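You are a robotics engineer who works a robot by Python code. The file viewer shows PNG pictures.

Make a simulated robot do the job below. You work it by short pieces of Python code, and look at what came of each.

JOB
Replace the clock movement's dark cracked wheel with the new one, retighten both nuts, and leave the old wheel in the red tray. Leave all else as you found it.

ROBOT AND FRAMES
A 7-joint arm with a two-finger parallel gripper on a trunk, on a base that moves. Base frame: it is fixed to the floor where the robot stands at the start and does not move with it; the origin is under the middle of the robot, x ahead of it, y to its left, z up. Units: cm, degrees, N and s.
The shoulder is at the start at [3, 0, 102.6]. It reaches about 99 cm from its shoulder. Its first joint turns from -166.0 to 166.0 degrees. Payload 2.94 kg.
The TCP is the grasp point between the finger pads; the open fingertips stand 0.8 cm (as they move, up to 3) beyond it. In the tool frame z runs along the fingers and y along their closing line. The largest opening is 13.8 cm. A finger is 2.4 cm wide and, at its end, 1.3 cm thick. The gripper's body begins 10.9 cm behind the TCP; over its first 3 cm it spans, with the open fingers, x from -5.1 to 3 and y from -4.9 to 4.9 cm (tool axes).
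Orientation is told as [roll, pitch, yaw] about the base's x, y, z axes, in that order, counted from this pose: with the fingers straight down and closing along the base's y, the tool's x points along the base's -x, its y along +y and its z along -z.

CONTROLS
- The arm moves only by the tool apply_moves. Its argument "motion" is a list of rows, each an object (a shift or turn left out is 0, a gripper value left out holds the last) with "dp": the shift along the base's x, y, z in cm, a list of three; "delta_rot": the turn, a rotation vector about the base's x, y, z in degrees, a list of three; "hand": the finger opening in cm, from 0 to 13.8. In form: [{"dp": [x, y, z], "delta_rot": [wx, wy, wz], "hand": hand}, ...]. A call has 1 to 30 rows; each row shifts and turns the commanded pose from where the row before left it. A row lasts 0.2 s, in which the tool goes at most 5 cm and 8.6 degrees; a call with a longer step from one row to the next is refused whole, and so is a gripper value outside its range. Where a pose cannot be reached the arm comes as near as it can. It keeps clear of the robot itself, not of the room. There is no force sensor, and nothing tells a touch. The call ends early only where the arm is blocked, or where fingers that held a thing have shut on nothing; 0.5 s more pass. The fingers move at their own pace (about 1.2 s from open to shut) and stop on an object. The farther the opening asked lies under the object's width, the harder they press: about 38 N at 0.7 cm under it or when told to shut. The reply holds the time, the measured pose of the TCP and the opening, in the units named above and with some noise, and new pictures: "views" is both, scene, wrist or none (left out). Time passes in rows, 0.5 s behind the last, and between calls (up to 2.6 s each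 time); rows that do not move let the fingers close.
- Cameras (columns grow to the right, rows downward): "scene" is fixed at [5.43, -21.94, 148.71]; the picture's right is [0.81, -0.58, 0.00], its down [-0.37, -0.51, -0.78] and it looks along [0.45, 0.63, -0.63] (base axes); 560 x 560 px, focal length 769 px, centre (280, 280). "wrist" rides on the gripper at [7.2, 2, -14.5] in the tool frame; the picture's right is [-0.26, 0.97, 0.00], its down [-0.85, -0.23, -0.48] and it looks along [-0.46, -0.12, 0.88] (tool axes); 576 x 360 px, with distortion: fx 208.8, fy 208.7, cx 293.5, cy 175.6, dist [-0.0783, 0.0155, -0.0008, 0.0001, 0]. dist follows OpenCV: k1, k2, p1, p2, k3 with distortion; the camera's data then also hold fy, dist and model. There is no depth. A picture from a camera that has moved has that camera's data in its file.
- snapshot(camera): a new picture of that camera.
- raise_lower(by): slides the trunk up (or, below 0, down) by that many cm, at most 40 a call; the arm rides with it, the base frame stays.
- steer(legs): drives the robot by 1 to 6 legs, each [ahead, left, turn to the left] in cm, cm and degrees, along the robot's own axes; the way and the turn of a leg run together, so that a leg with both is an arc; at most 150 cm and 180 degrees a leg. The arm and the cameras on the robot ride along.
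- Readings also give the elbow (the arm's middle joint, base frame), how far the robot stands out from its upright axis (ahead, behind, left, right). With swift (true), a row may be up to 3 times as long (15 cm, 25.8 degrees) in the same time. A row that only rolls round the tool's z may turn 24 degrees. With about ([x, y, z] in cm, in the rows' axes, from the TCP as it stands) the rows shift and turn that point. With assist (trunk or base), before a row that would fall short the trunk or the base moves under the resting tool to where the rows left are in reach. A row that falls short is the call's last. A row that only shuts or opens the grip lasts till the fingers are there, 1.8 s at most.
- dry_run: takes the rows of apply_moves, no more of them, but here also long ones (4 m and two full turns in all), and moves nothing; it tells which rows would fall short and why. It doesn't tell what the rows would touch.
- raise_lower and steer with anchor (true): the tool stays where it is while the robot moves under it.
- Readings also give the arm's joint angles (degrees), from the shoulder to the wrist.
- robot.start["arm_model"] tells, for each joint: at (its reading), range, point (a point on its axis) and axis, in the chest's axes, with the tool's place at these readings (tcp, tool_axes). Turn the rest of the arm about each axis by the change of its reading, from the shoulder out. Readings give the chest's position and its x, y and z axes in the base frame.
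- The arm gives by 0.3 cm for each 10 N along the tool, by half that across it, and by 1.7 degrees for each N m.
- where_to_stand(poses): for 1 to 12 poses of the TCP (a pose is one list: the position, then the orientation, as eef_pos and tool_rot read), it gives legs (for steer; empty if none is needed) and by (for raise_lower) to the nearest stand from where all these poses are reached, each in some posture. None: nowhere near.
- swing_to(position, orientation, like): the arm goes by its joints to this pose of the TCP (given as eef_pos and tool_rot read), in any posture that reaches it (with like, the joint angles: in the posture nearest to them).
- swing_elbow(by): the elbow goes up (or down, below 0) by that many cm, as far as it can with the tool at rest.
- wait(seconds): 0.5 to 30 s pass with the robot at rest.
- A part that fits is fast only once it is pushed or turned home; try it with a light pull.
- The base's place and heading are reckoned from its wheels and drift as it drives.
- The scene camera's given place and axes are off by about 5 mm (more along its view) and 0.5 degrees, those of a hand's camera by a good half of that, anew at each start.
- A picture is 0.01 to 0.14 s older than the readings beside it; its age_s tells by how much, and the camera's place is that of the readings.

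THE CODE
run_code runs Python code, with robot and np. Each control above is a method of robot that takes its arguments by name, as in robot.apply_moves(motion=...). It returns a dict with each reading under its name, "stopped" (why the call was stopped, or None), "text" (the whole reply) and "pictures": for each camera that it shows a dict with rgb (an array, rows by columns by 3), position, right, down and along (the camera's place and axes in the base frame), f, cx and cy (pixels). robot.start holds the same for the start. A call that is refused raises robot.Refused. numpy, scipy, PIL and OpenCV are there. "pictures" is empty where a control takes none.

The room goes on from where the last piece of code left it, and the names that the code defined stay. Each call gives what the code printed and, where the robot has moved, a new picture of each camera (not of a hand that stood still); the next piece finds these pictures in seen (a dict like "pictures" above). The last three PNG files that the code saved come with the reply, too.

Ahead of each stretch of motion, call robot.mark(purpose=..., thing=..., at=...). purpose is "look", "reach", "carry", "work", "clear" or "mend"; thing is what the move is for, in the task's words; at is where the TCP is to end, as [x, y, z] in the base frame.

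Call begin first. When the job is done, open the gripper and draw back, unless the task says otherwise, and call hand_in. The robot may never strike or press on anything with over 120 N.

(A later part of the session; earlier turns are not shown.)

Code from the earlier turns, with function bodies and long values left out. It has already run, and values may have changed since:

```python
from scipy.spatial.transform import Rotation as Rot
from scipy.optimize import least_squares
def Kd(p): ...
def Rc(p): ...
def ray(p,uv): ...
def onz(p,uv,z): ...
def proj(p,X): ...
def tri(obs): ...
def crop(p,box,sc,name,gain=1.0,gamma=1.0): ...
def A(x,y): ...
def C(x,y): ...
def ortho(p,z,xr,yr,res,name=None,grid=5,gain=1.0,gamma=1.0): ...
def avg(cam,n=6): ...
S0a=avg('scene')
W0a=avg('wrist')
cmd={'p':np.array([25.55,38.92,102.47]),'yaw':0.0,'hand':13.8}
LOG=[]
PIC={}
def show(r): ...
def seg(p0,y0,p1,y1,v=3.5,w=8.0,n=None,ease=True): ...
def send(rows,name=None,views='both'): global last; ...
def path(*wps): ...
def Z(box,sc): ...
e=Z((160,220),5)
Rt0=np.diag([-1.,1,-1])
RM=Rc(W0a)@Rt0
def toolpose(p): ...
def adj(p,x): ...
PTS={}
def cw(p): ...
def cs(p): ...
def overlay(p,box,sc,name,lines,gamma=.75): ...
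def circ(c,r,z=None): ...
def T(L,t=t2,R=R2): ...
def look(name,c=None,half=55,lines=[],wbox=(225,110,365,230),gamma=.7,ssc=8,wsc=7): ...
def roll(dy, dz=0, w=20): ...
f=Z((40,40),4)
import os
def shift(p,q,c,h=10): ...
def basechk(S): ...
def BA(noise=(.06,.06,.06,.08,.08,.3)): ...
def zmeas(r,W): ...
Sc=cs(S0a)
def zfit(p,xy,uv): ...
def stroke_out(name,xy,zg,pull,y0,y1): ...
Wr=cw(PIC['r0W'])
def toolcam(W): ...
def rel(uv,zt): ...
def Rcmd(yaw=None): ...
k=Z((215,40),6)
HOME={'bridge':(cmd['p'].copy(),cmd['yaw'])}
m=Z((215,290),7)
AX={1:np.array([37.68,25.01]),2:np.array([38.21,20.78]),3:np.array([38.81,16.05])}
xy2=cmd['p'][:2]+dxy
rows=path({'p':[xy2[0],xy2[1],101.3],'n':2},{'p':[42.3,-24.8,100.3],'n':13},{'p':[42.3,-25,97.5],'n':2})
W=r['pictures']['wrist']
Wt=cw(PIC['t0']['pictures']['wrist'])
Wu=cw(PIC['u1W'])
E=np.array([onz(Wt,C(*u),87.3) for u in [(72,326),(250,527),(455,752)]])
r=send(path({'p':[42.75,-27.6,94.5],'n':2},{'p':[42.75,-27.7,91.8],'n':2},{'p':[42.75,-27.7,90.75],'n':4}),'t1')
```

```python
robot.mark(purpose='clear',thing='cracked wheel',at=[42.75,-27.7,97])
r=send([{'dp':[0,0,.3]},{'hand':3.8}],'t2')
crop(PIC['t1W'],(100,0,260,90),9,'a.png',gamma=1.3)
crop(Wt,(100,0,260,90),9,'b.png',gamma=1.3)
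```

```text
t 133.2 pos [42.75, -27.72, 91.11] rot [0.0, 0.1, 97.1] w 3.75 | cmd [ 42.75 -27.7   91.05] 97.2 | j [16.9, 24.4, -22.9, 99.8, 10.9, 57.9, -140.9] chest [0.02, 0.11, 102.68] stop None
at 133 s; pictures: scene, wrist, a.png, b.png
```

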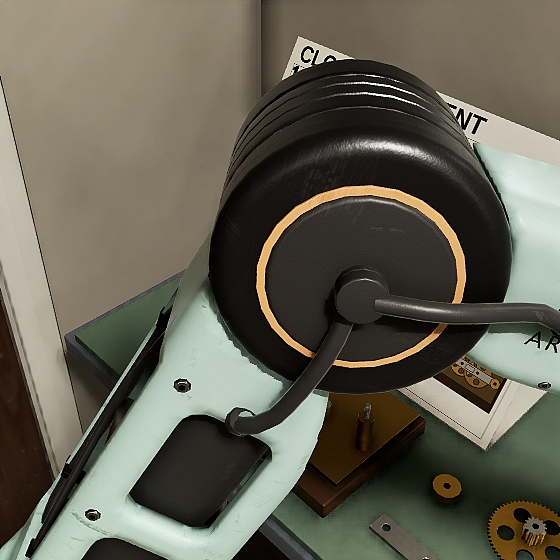

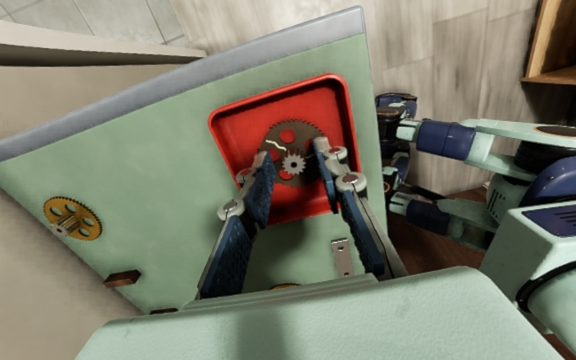

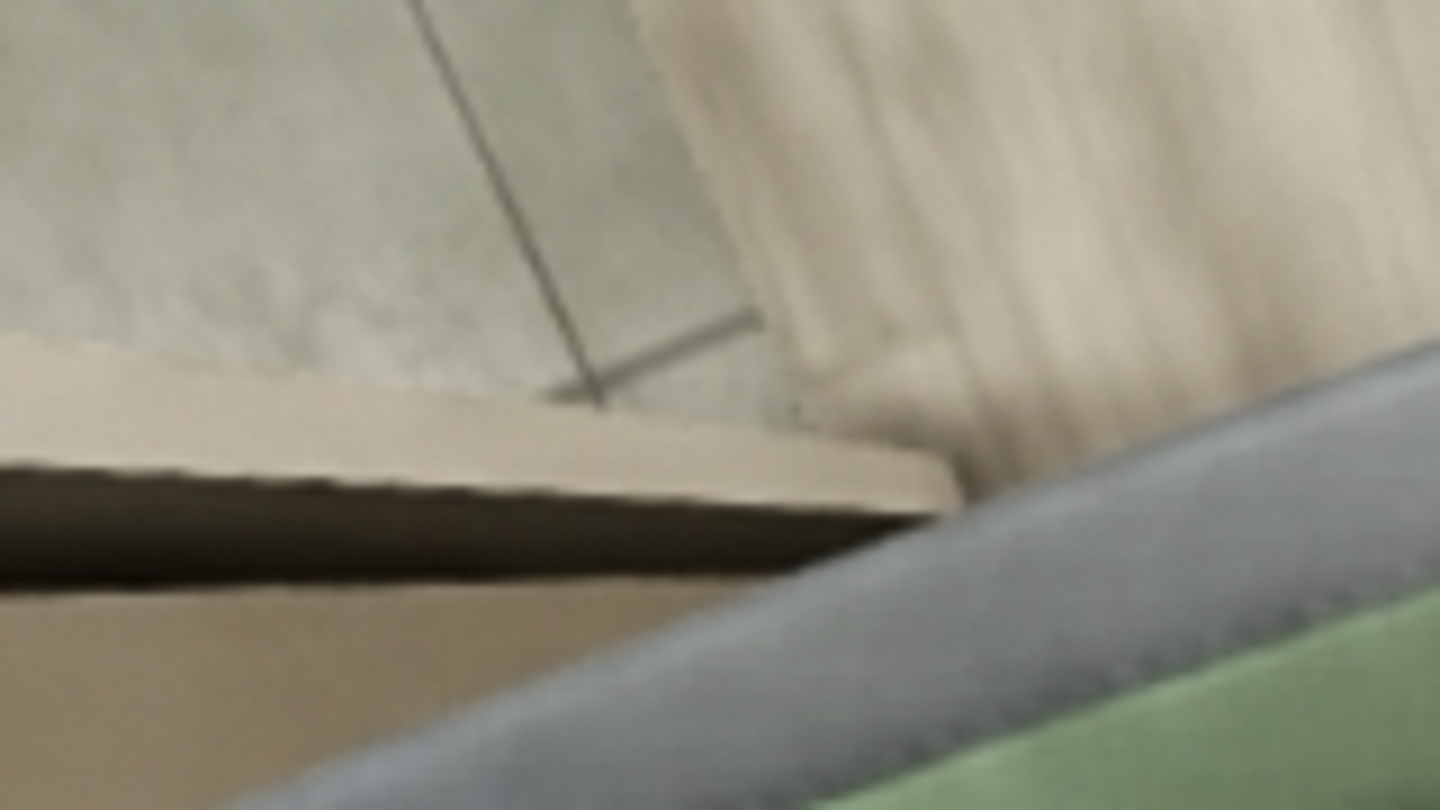

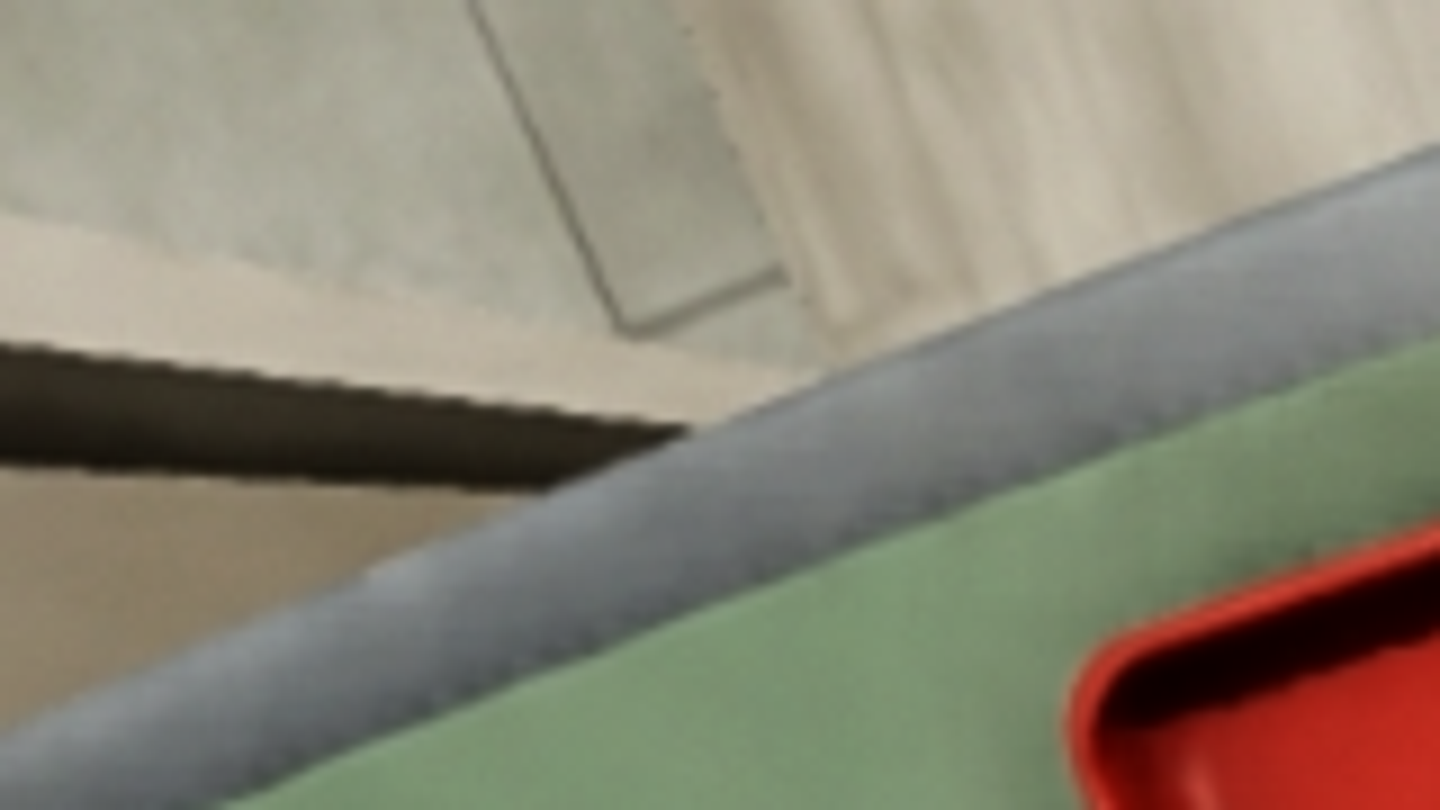

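```python
Wt1=cw(PIC['t1W']);n9=Z((100,0),9)
nrm=np.array([np.cos(np.radians(8)),np.sin(np.radians(8)),0])
wheel=np.array([70.55,-23.25,0])
for n,u in [('casing foot',(945,455)),('casing foot',(966,505)),('threshold',(762,315)),('threshold',(632,0))]:
    X=onz(Wt1,n9(*u),0);print(n,X,(X-wheel)@nrm)
print('table edge',(E-wheel)@nrm)
def Rw(yaw,lean): return Rot.from_euler('z',yaw,degrees=True)*Rot.from_euler('y',-lean,degrees=True)
for yaw,lean in [(97,0),(8,12)]:
    dr=(Rw(yaw,lean)*Rw(97.2,0).inv()).as_rotvec(degrees=True)
    print(yaw,lean,robot.dry_run(motion=[{'dp':[0,0,6]},{'dp':[27.8,4.4,0],'delta_rot':dr.tolist()},{'dp':[0,0,-6.4]}])['text'])
```

```text
casing foot [ 79.91 -47.26   0.  ] 5.931455553785101
casing foot [ 79.55 -44.92  -0.  ] 5.894572764778158
threshold [ 86.98 -54.7    0.  ] 11.898230798611255
threshold [ 88.67 -67.92   0.  ] 11.726665859045575
table edge [4.58 4.38 4.52]
97 0 would fall short: row 2, 3 (row 2: the arm is stretched; short by 4.0 cm and 0.0 degrees; the last pose is in reach with the trunk moved by 15.0 cm; with assist the robot looks for a place from which the rows are in reach)
8 12 every row is in reach
at 133 s; pictures: scene, wrist
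```

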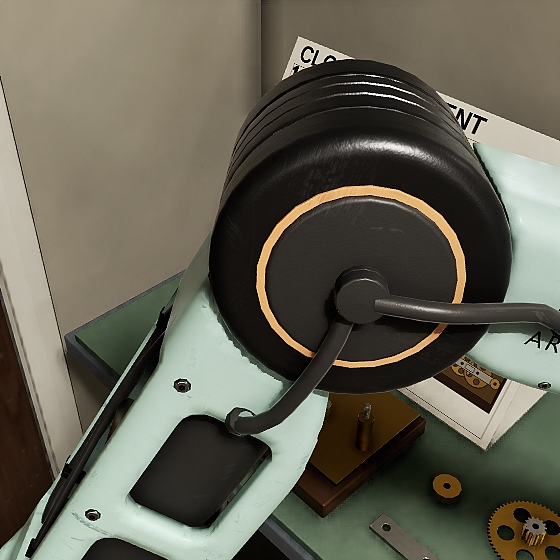

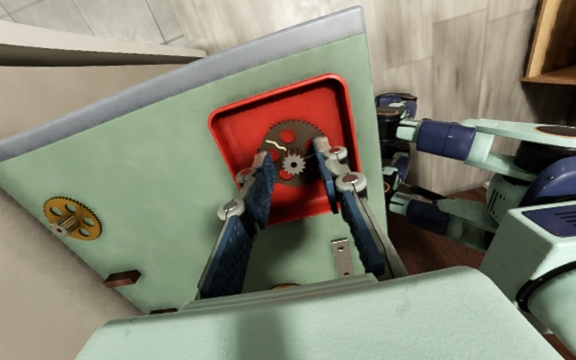

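```python
cmd['lean']=0.0
def path(*wps):
    p=cmd['p'].copy();y=cmd['yaw'];l=cmd['lean'];rows=[]
    for wp in wps:
        p1=np.array(wp.get('p',p),float);y1=wp.get('yaw',y);l1=wp.get('lean',l)
        if not any(k_ in wp for k_ in ('p','yaw','lean')): rs=[{'hand':wp['hand']}]
        else:
            rs=seg(p,y,p1,y1,wp.get('v',4.0),wp.get('w',8.2),wp.get('n'),wp.get('ease',True))
            if l1!=l:
                wts=np.array([np.linalg.norm(q['dp']) for q in rs]);u=np.r_[0,np.cumsum(wts)/wts.sum()]
                for i,q in enumerate(rs):
                    a0=(y+(y1-y)*u[i],l+(l1-l)*u[i]);a1=(y+(y1-y)*u[i+1],l+(l1-l)*u[i+1])
                    q['delta_rot']=(Rw(*a1)*Rw(*a0).inv()).as_rotvec(degrees=True).tolist();q['_d']=(a1[0]-a0[0],a1[1]-a0[1])
            if 'hand' in wp: rs[0]['hand']=wp['hand']
        rows+=rs;p=p1;y=y1;l=l1
    return rows
def clean(rows): return [{k_:v for k_,v in q.items() if k_!='_d'} for q in rows]
def send(rows,name=None,views='both'):
    global last
    for q in rows: assert np.linalg.norm(q.get('dp',[0]))<=5
    for i in range(0,len(rows),30):
        ch=rows[i:i+30]
        r=robot.apply_moves(motion=clean(ch),views=views if i+30>=len(rows) else 'none')
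        for q in ch:
            cmd['p']=cmd['p']+np.array(q.get('dp',[0,0,0]));dy,dl=q.get('_d',(q.get('delta_rot',[0,0,0])[2],0));cmd['yaw']+=dy;cmd['lean']+=dl;cmd['hand']=q.get('hand',cmd['hand'])
        last=r;LOG.append((name,cmd['p'].copy(),cmd['yaw'],r));show(r)
        if name: PIC[name]=r
        if r['stopped']: print(r['text']); raise RuntimeError('stopped')
    return r
Wt2=cw(PIC['t2']['pictures']['wrist'])
print(onz(Wt,C(221,456),89.13),onz(Wt2,(59.3,230.7),89.13))
NW=np.array([70.45,-23.3]);g_=NW-0.59*nrm[:2]
robot.mark(purpose='reach',thing='new wheel',at=[float(g_[0]),float(g_[1]),90.7])
rows=path({'p':[42.75,-27.7,95.0],'n':2},{'p':[g_[0]-1.3,g_[1]-.18,95.6],'yaw':8,'lean':15,'n':13},{'p':[g_[0]-.8,g_[1]-.11,93.7],'n':2})
print(robot.dry_run(motion=clean(rows))['text'],max(np.linalg.norm(q['delta_rot']) for q in rows))
r=send(rows,'n0')
look('n0',wbox=(215,60,385,230),wsc=6);
```

```text
[ 70.49 -23.27  89.13] [ 70.63 -23.07  89.13]
every row is in reach 8.445871184726167
t 137.1 pos [69.07, -23.47, 93.73] rot [0.0, -14.7, 7.8] w 3.75 | cmd [ 69.07 -23.49  93.7 ] 8.0 | j [7.9, 51.5, -32.9, 53.8, 36.0, 69.9, -44.8] chest [0.02, 0.11, 102.68] stop None
n0 tcp(cam) [ 69.22 -23.56  93.81] [ -0.01 -14.75   7.76]
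at 137 s; pictures: scene, wrist, b.png
```

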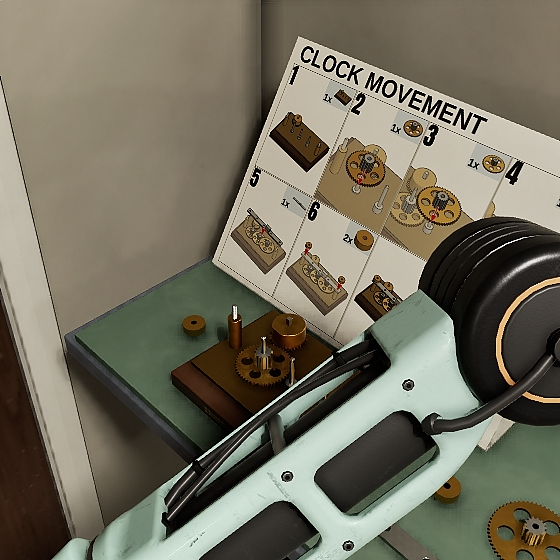

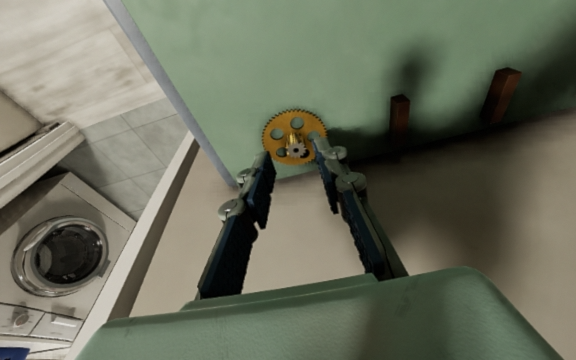

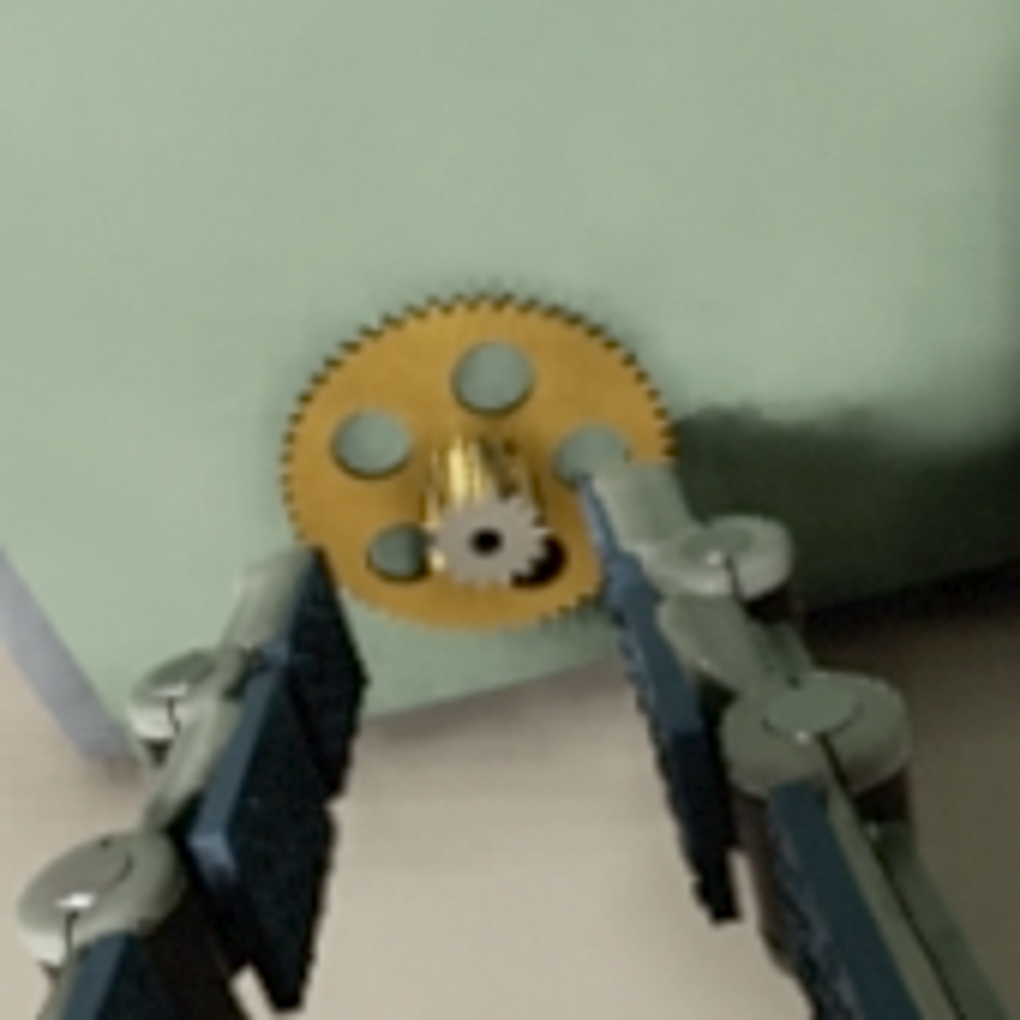

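```python
H=np.array([rel(k(*u),6.87) for u in [(433,503),(559,551),(549,672),(428,707),(354,605)]]);c0=H.mean(0);rh=np.linalg.norm(H-c0,axis=1);print(c0,rh);rh=rh.mean()
def camat(t,R):
    q=dict(W0a);Rt=R.as_matrix()@Rt0;q['position']=np.array(t)+Rt@np.array([7.2,2,-14.5]);q['right'],q['down'],q['along']=RM@Rt.T;return cw(q)
Wn=camat(cmd['p'],Rw(7.8,14.75));k6=Z((215,60),6)
hs=np.array([k6(*u) for u in [(493,377),(592,455),(533,560),(402,552),(371,443)]]);pt=np.array(k6(487,541))
def fw(x):
    an=x[3]-np.arange(5)*2*np.pi/5
    P=np.c_[x[0]+rh*np.cos(an),x[1]+rh*np.sin(an),np.full(5,x[2])]
    return np.r_[(proj(Wn,P)-hs).ravel(),2*(proj(Wn,[x[0],x[1],x[2]+1.7])[0]-pt)]
so=least_squares(fw,[70.5,-23.3,87.45,np.pi]);print(so.x,so.fun)
print(onz(Wn,pt,89.13))
```

```text
[ 0.04 -0.1   6.87] [1.98 1.96 1.94 2.   1.96]
[ 70.11 -23.09  87.84   2.91] [ 0.02 -0.06  0.23  0.37 -0.06  0.08  0.22  0.33 -0.14  0.08 -0.12 -0.37]
[ 70.44 -23.09  89.13]
at 137 s; pictures: none, as the robot has not moved
```

```python
NW=np.array([70.38,-23.09]);g_=NW-0.59*nrm[:2]
r=send(path({'p':[g_[0],g_[1],90.8],'v':1.2}),'n1')
look('n1',wbox=(235,100,355,200),wsc=8);os.rename('b.png','c.png')
r=send(path({'hand':0.9}),'n2')
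look('n2',wbox=(235,100,355,200),wsc=8);
```

```text
t 138.3 pos [69.83, -23.2, 90.84] rot [0.1, -14.7, 7.8] w 3.75 | cmd [ 69.8  -23.17  90.8 ] 8.0 | j [7.8, 53.6, -31.9, 54.5, 36.4, 67.1, -44.9] chest [0.02, 0.11, 102.68] stop None
n1 tcp(cam) [ 69.75 -23.21  90.74] [  0.09 -14.69   7.79]
t 139.1 pos [69.84, -23.19, 90.85] rot [0.1, -14.7, 7.8] w 1.7 | cmd [ 69.8  -23.17  90.8 ] 8.0 | j [7.8, 53.6, -31.9, 54.4, 36.4, 67.1, -44.9] chest [0.02, 0.11, 102.68] stop None
n2 tcp(cam) [ 69.77 -23.19  90.75] [  0.13 -14.71   7.78]
at 139 s; pictures: scene, wrist, c.png, b.png
```

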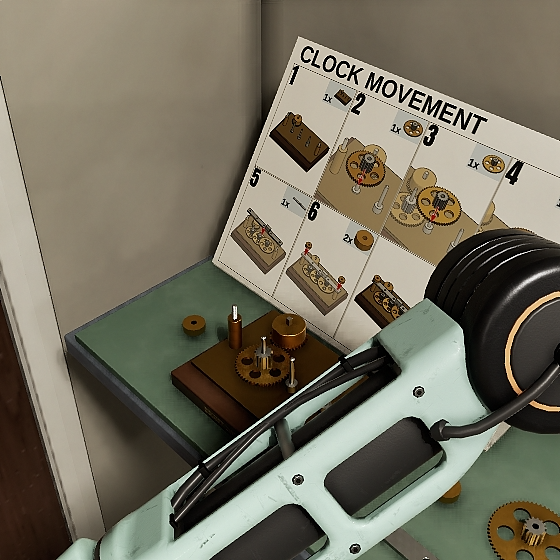

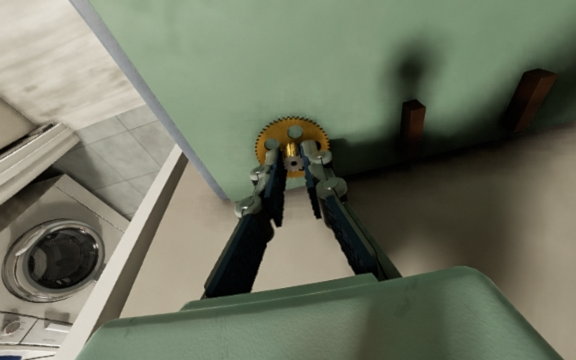

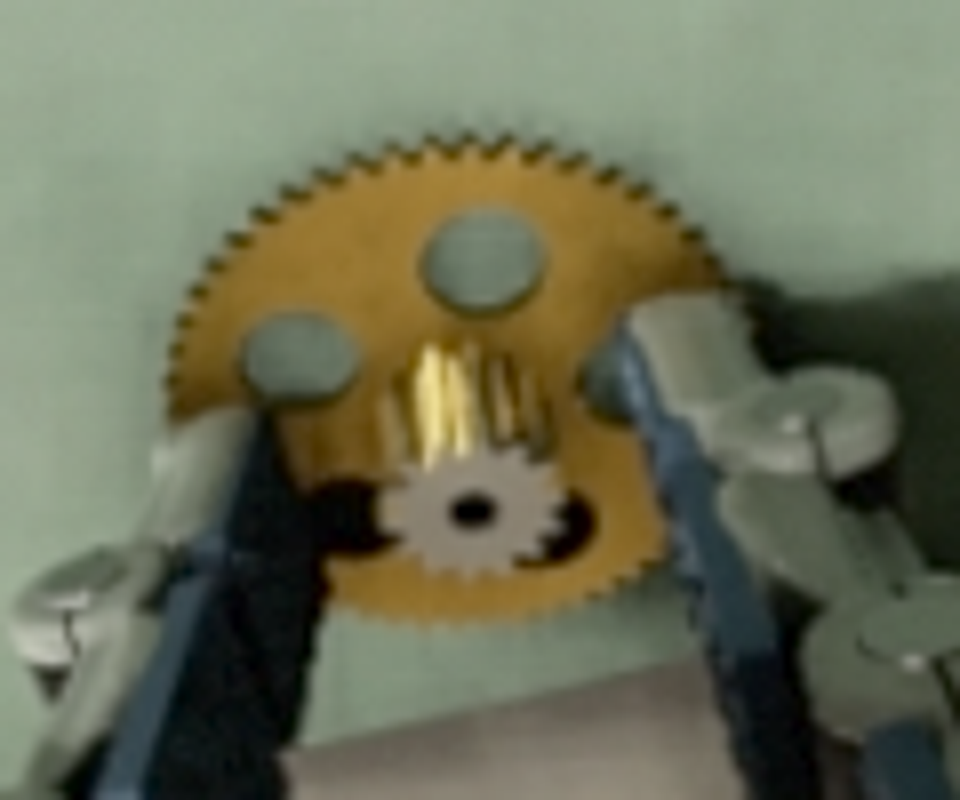

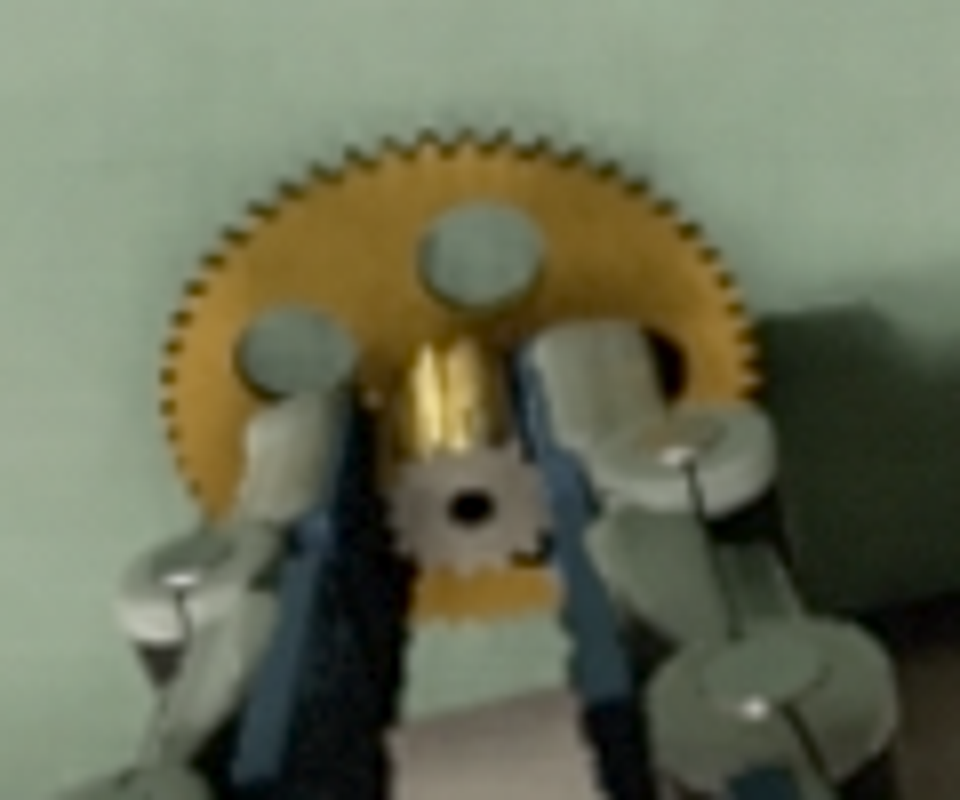

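```python
z8=Z((235,100),8)
Wn1=camat([0,0,0],Rw(0,14.72))
hs1=np.array([z8(484,261),z8(301,360)]);pt1=np.array(z8(474,511))
def fw1(x):
    an=x[3]+np.arange(2)*2*np.pi/5
    P=np.c_[x[0]+rh*np.cos(an),x[1]+rh*np.sin(an),np.full(2,x[2])]
    return np.r_[(proj(Wn1,P)-hs1).ravel(),2*(proj(Wn1,[x[0],x[1],x[2]+1.7])[0]-pt1)]
so=least_squares(fw1,[.6,0,-3.3,np.pi]);print(so.x,so.fun)
for dz in (1.4,1.55,1.7): print(dz,onz(Wn1,z8(472,508),-dz))
print('old wheel in hand',onz(camat([0,0,0],Rw(0,0)),Z((215,40),5)(395,620),-1.45))
tgt=HOME['w2'][0][:2]-0.55*np.array([np.cos(np.radians(97.2)),np.sin(np.radians(97.2))])
robot.mark(purpose='carry',thing='new wheel',at=[float(tgt[0]),float(tgt[1]),94.6])
rows=path({'p':[g_[0]-.4,g_[1],93.2],'n':2},{'p':[64,-19.5,98],'yaw':22,'n':2},{'p':[42.5,2,101.3],'yaw':78,'n':8,'ease':False},{'p':[38.7,16,101.3],'yaw':95,'n':4,'ease':False},{'p':[tgt[0],tgt[1],100.3],'yaw':97.2,'n':2},{'p':[tgt[0],tgt[1],98.5],'n':3})
print(robot.dry_run(motion=clean(rows))['text'])
r=send(rows,'n3')
look('n3',c=[38.2,20.7,93],wbox=(215,40,385,230),wsc=5);
```

```text
[ 0.45  0.04 -3.11  2.77] [ 0.11  0.17 -0.27  0.03  0.08 -0.1 ]
1.4 [ 0.41  0.03 -1.4 ]
1.55 [ 0.53  0.01 -1.55]
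1.7 [ 0.65 -0.02 -1.7 ]
old wheel in hand [ 0.08  0.01 -1.45]
every row is in reach
t 143.8 pos [38.46, 20.18, 98.59] rot [-0.2, -15.0, 97.1] w 1.7 | cmd [38.36 20.13 98.5 ] 97.2 | j [-24.4, 4.1, -4.6, 113.9, 17.3, 59.6, -85.7] chest [0.03, 0.11, 102.72] stop None
n3 tcp(cam) [38.66 20.08 98.51] [ -0.29 -14.93  97.05]
at 144 s; pictures: scene, wrist, a.png, b.png
```

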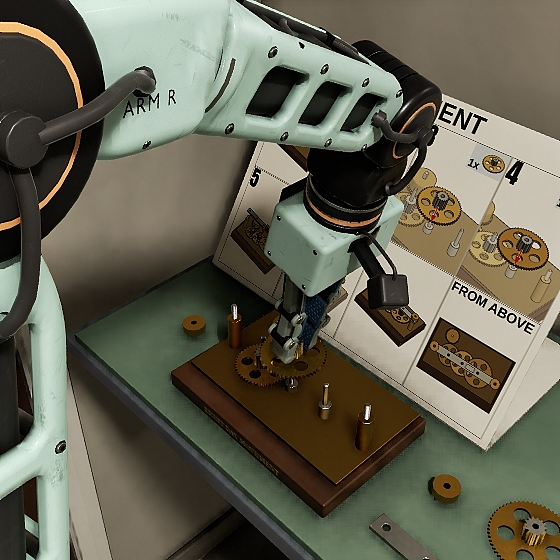

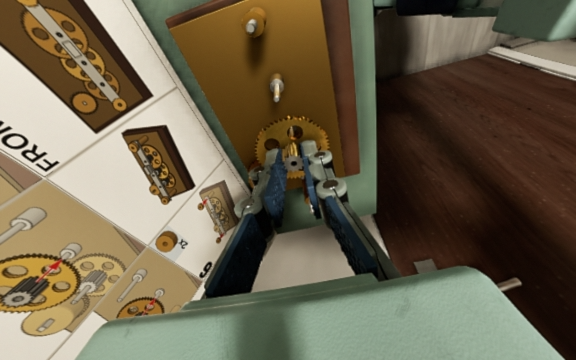

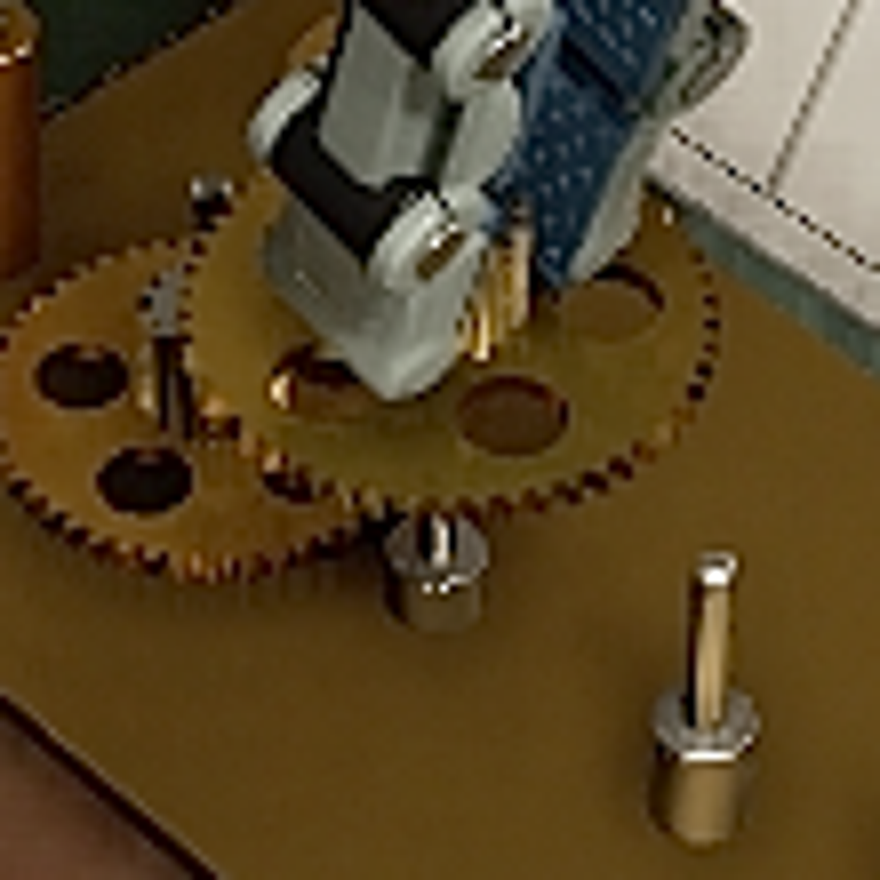

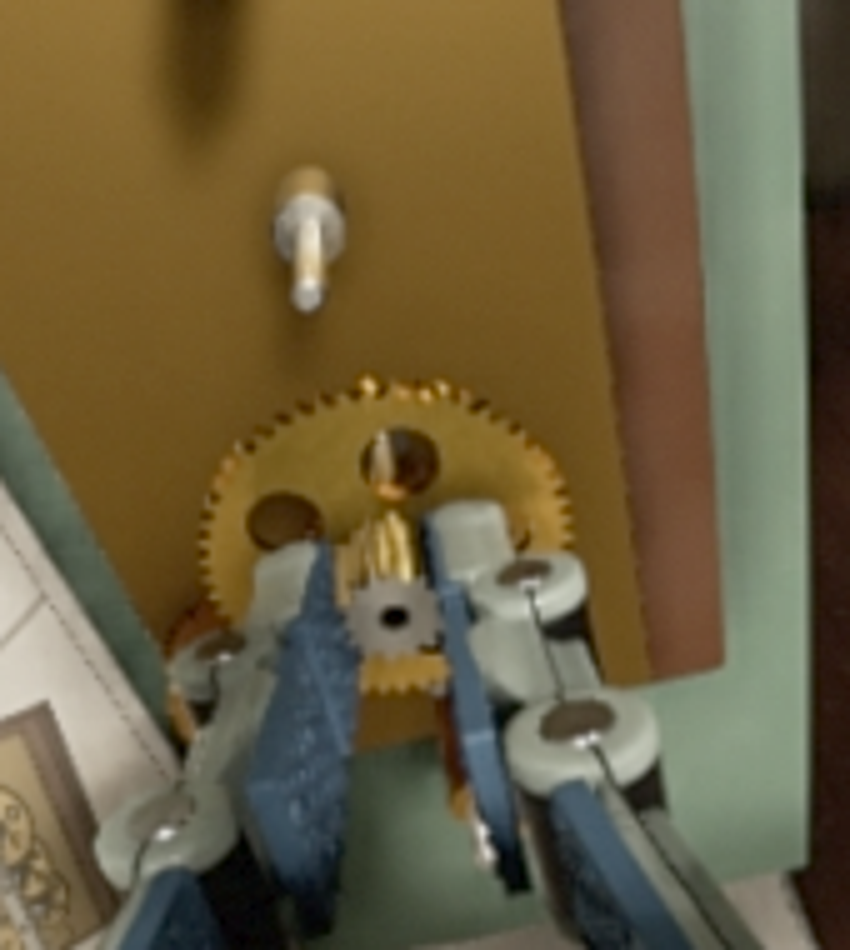

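```python
crop(PIC['n3W'],(160,0,380,200),6,'a.png',gamma=.7)
crop(PIC['w2aW'],(175,0,385,245),5,'b.png',gamma=.7)
crop(PIC['n3S'],(250,325,380,425),11,'c.png',gamma=.6)
```

```text
at 144 s; pictures: a.png, b.png, c.png
```

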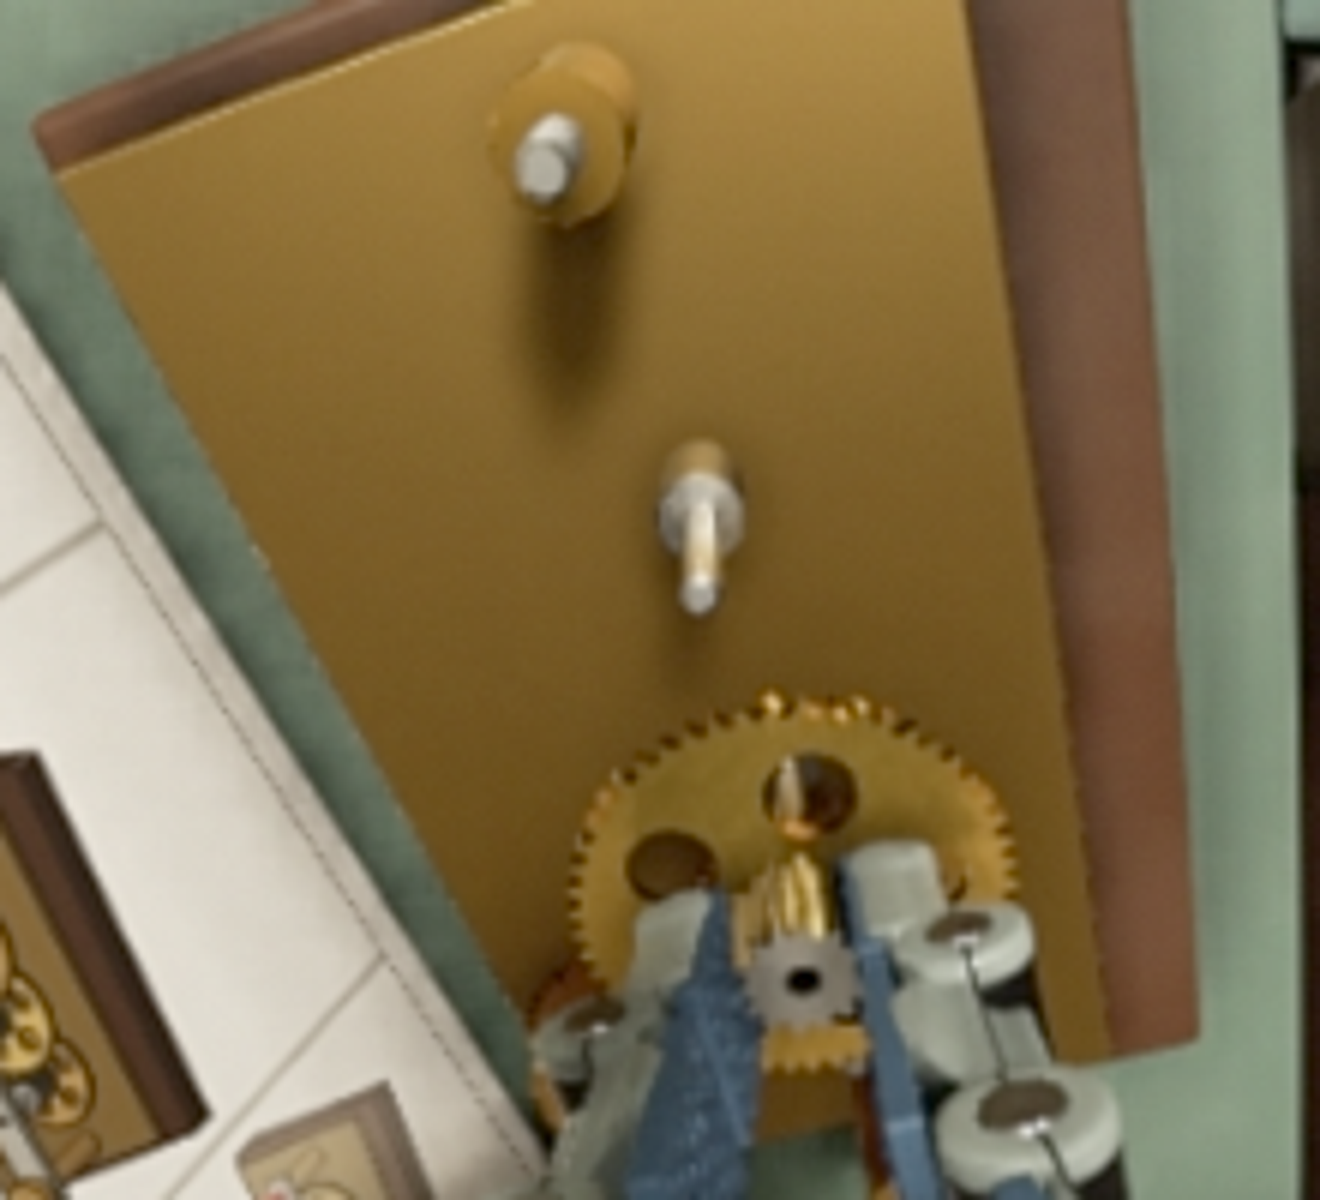

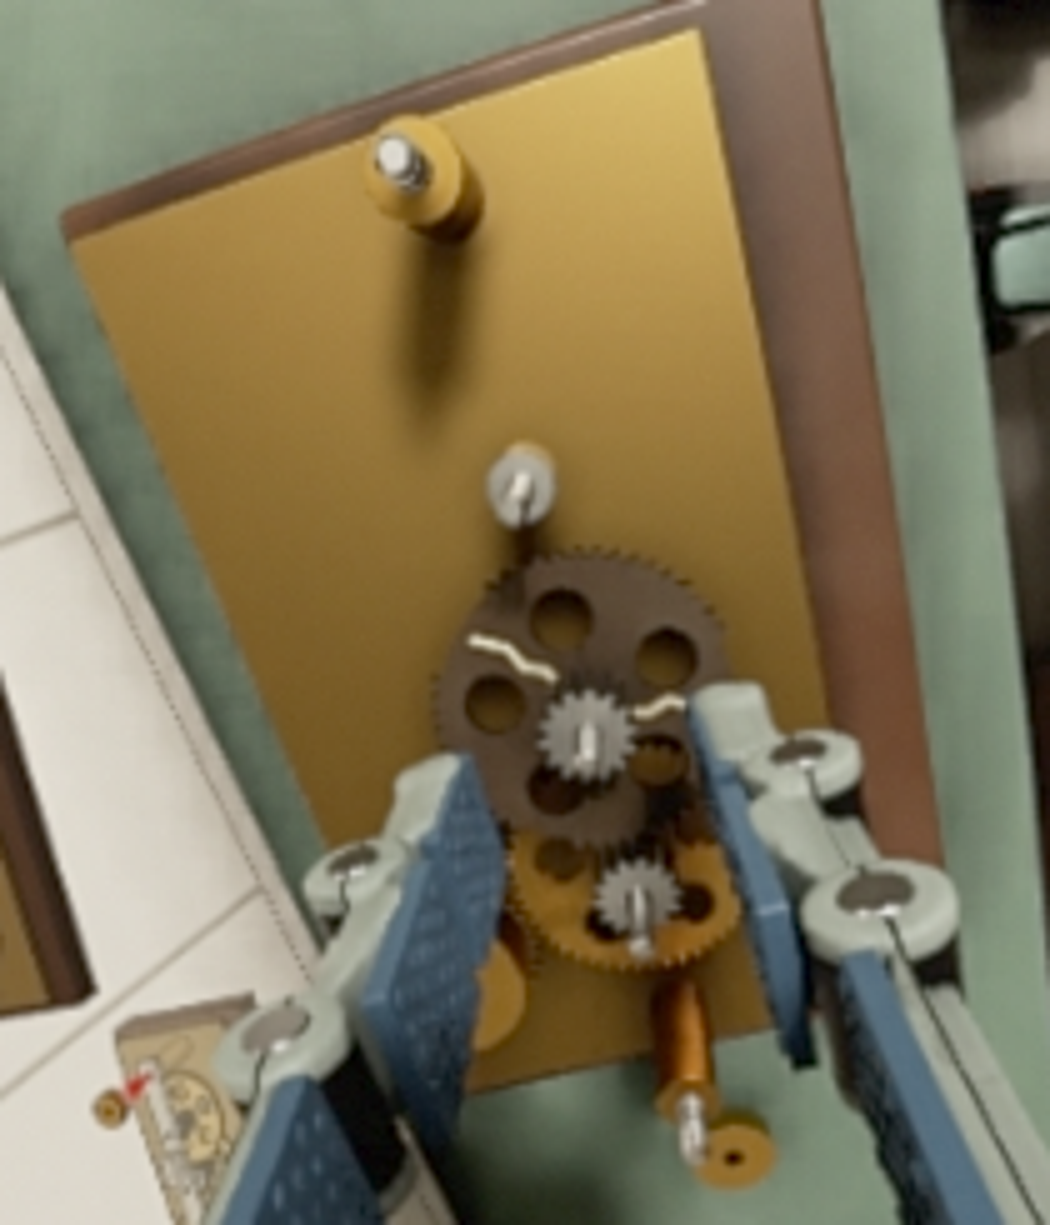

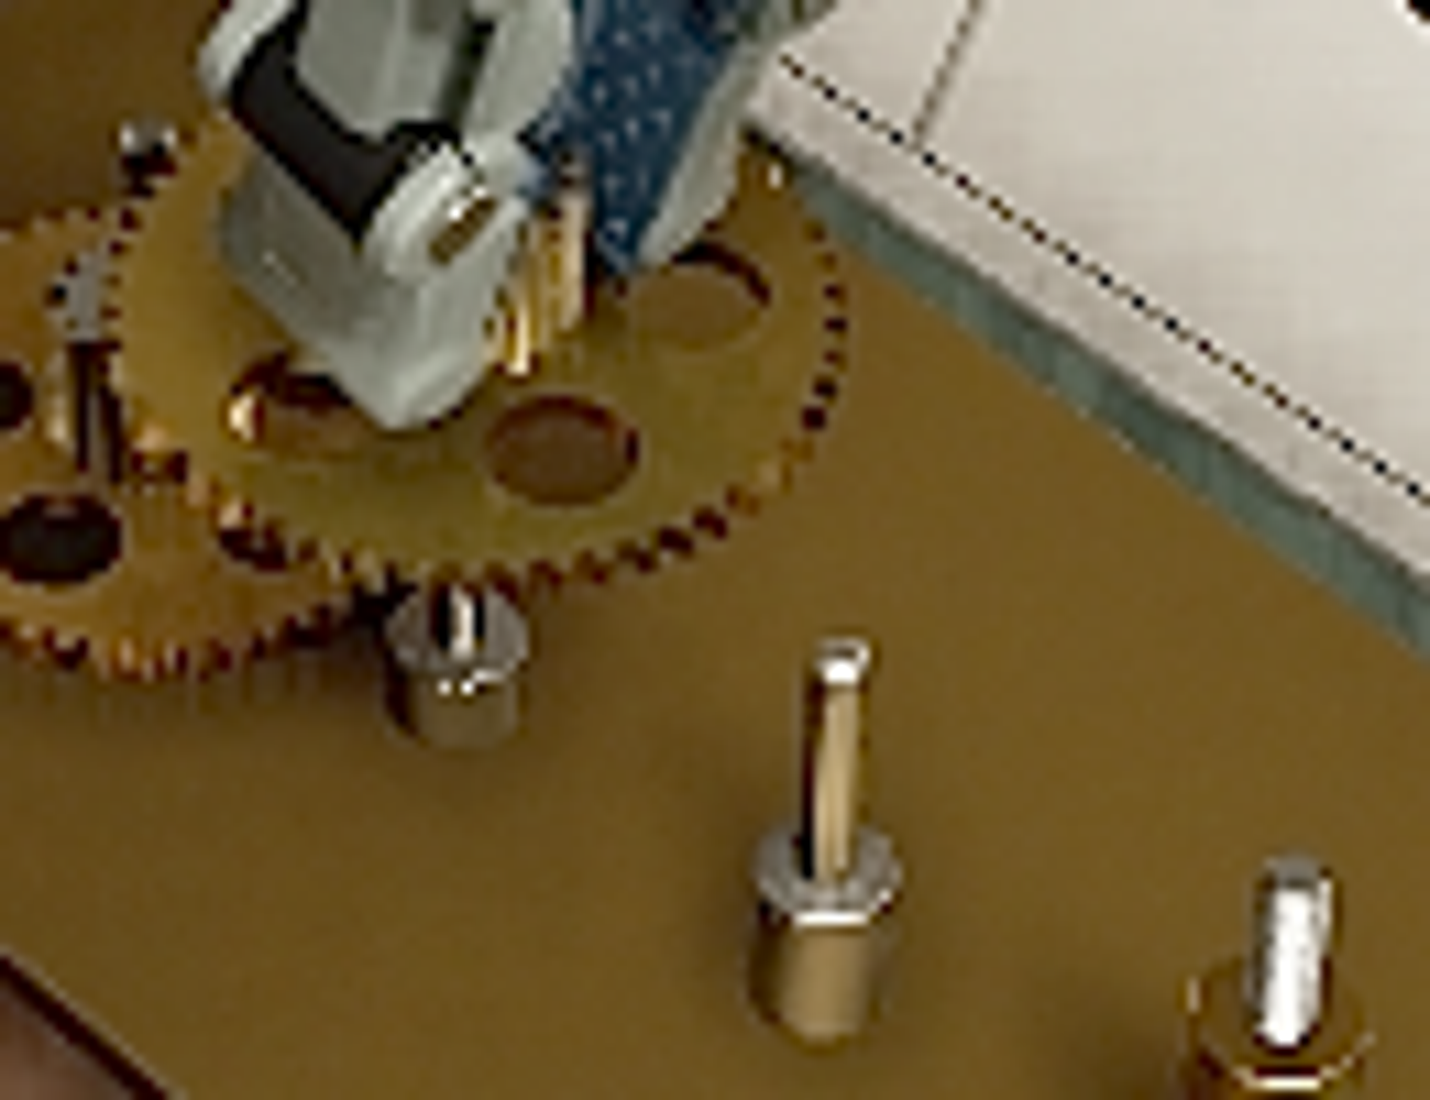

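```python
def wob(p,x):
    t,Rt=toolpose(p);q=dict(p);D=Rot.from_rotvec(np.radians(x[3:])).as_matrix()
    q['position']=t+x[:3]+D@(p['position']-t);q['right'],q['down'],q['along']=Rc(p)@D.T;return q
def gfit(params,priors,views,obs,outs):
    keys=list(params);idx={};x0=[]
    for k_ in keys: idx[k_]=slice(len(x0),len(x0)+np.size(params[k_]));x0+=list(np.ravel(params[k_]))
    vs=[v for v in views if v[0]=='W']
    for v in vs: idx[v]=slice(len(x0),len(x0)+6);x0+=[0]*6
    def un(x): return {k_:(x[s_][0] if s_.stop-s_.start==1 else x[s_]) for k_,s_ in idx.items()}
    def f(x):
        P=un(x);cams={v:(cw(wob(views[v],P[v])) if v[0]=='W' else cs(views[v])) for v in views}
        r=[(proj(cams[v],fn(P))[0]-np.array(uv))/.25 for v,fn,uv in obs]
        r+=[P[v]/np.array([.13,.1,.1,.1,.1,.15]) for v in vs]
        r+=[np.ravel((P[k_]-np.array(params[k_]))/s_) for k_,s_ in priors.items()]
        return np.concatenate(r)
    so=least_squares(f,np.array(x0,float),loss='soft_l1',f_scale=2);P=un(so.x);Cv=np.linalg.pinv(so.jac.T@so.jac)
    rr=so.fun[:2*len(obs)].reshape(-1,2)*.25;print('rms',np.sqrt((rr**2).mean()).round(2),[(i,obs[i][0],q) for i,q in enumerate(rr) if np.linalg.norm(q)>.6])
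    for n,fn in outs.items():
        v0=np.atleast_1d(fn(P));J=np.array([(np.atleast_1d(fn(un(so.x+1e-4*e_)))-v0)/1e-4 for e_ in np.eye(len(so.x))]).T
        print(n,np.round(v0,3).tolist(),'+-',np.round(np.sqrt(np.diag(J@Cv@J.T)),3).tolist())
    return P
pt_=lambda a,z:(lambda P:np.r_[P[a],P[z]])
fr=lambda a:(lambda P:P[a])
def hole(c,z,an,i,r='rh'): return lambda P:np.r_[P[c]+P[r]*np.array([np.cos(P[an]+i*2*np.pi/5),np.sin(P[an]+i*2*np.pi/5)]),P[z]]
pa=Z((160,0),6);pb=Z((175,0),5);pc=Z((250,325),11)
MP=dict(a1=AX[1],a2=AX[2],a3=AX[3],sR=[39.47,10.9],sL=[37.12,29.53],ztip=94.4,zc3=91.7,zc2=91.0,zs=95.85,zp1=92.36,zp2=93.07,zd2=91.37,pBR=PTS['pBR'],pFL=PTS['pFL'],pFR=PTS['pFR'],ao=-1.3,rh=1.97)
MO=[('S',pt_('a3','ztip'),pc(839,655)),('S',pt_('a3','zc3'),pc(828,870)),('S',pt_('a2','zc2'),pc(459,637)),('S',pt_('sR','zs'),pc(1296,873)),('S',pt_('a1','ztip'),m(340,333)),('S',pt_('a2','ztip'),m(543,485)),('S',pt_('a1','zp1'),m(341,432)),('S',pt_('a2','zp2'),m(541,550)),('S',pt_('sL','zs'),m(136,110)),
('S',hole('a2','zd2','ao',0),m(632,707)),('S',hole('a2','zd2','ao',1),m(654,591)),('S',hole('a2','zd2','ao',-1),m(471,721)),('S',hole('a2','zd2','ao',-2),m(401,614)),
('S',fr('pBR'),np.array(A(1042,582))+[-.82,-.37]),('S',fr('pFR'),np.array(A(704,857))+[.1,-.45]),('S',fr('pFL'),np.array(e(161,704))+[-.7,.25]),
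('Wa',pt_('sR','zs'),pb(396,154)),('Wa',pt_('a3','zc3'),pb(521,486)),('Wa',pt_('a2','zp2'),k(465,642)),('Wa',pt_('a1','zp1'),k(527,836)),('Wa',pt_('a1','ztip'),k(529,898)),('Wa',pt_('sL','zs'),pb(695,1156)),('Wa',fr('pBR'),pb(71,246)),('Wa',fr('pFR'),pb(697,29))]
MO+=[('Wa',hole('a2','zd2','ao',-i),k(*u)) for i,u in enumerate([(433,503),(559,551),(549,672),(428,707),(354,605)])]
NO=[('Wn',pt_('sR','zs'),pa(542,174)),('Wn',pt_('a3','zc3'),pa(702,513)),('Wn',pt_('a3','ztip'),pa(699,599)),('Wn',fr('pBR'),pa(56,176)),('Wn',fr('pFL'),pa(1112,1060)),
('Wn',hole('c','zc','an',0),pa(810,796)),('Wn',hole('c','zc','an',1),pa(671,867)),('Wn',lambda P:np.r_[P['c']+P['tilt'],P['zc']+P['zp2']-P['zd2']],pa(803,980)),
('S',hole('c','zc','an',0),pc(562,450)),('S',hole('c','zc','an',1),pc(696,296)),('S',hole('c','zc','an',-1),pc(305,406))]
P=gfit(dict(MP,c=AX[2],zc=95.3,an=-1.8,tilt=[0,0]),{'tilt':.02},{'S':S0a,'Wa':PIC['w2aW'],'Wn':PIC['n3W']},MO+NO,
 {'offset':lambda P:P['c']-P['a2'],'disc z':lambda P:P['zc'],'drop':lambda P:P['zc']-P['zd2'],'Wn':lambda P:P['Wn'],'a2':lambda P:P['a2'],'ztip':lambda P:P['ztip'],'zc2':lambda P:P['zc2']})
```

```text
rms 0.23 [(13, 'S', array([ 0.63, -0.06])), (30, 'Wn', array([-0.39,  0.8 ])), (31, 'Wn', array([ 0.24, -0.59]))]
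offset [0.071, -0.053] +- [0.034, 0.045]
disc z [95.372] +- [0.106]
drop [3.959] +- [0.064]
Wn [-0.368, 0.175, -0.003, 0.208, -0.009, 0.091] +- [0.06, 0.053, 0.065, 0.127, 0.093, 0.125]
a2 [38.174, 20.75] +- [0.061, 0.08]
ztip [94.489] +- [0.102]
zc2 [91.038] +- [0.113]
at 144 s; pictures: none, as the robot has not moved
```

```python
p=cmd['p'].copy()
r=send(path({'p':p+[-.07,.05,-.15],'n':1},{'p':p+[-.07,.05,-1.1],'n':4,'ease':False}),'n4')
look('n4',c=[38.2,20.7,93],wbox=(215,40,385,230),wsc=5);basechk(PIC['n4S'])
print(shift(PIC['n3W'],PIC['n4W'],(293.5,163),5),shift(PIC['n3S'],PIC['n4S'],(301,366),9))
```

```text
t 145.0 pos [38.28, 20.12, 97.49] rot [-0.2, -15.0, 97.1] w 1.7 | cmd [38.29 20.18 97.4 ] 97.2 | j [-24.4, 4.7, -4.5, 115.2, 17.7, 57.8, -86.4] chest [0.03, 0.12, 102.72] stop None
n4 tcp(cam) [38.46 20.18 97.45] [ -0.17 -14.99  97.07]
bFR [ 0.34 -0.48  0.99]; nutR [ 3.41 -4.57  0.1 ]; piv3 [-0.3  -0.31  0.34]; piv1 None; pBR [-0.81 -0.38  0.98]; key None; bFL [-0.57  0.33  0.99]; 
[-0.03 -0.01  1.  ] [-1.33  7.65  0.9 ]
at 145 s; pictures: scene, wrist, a.png, b.png
```

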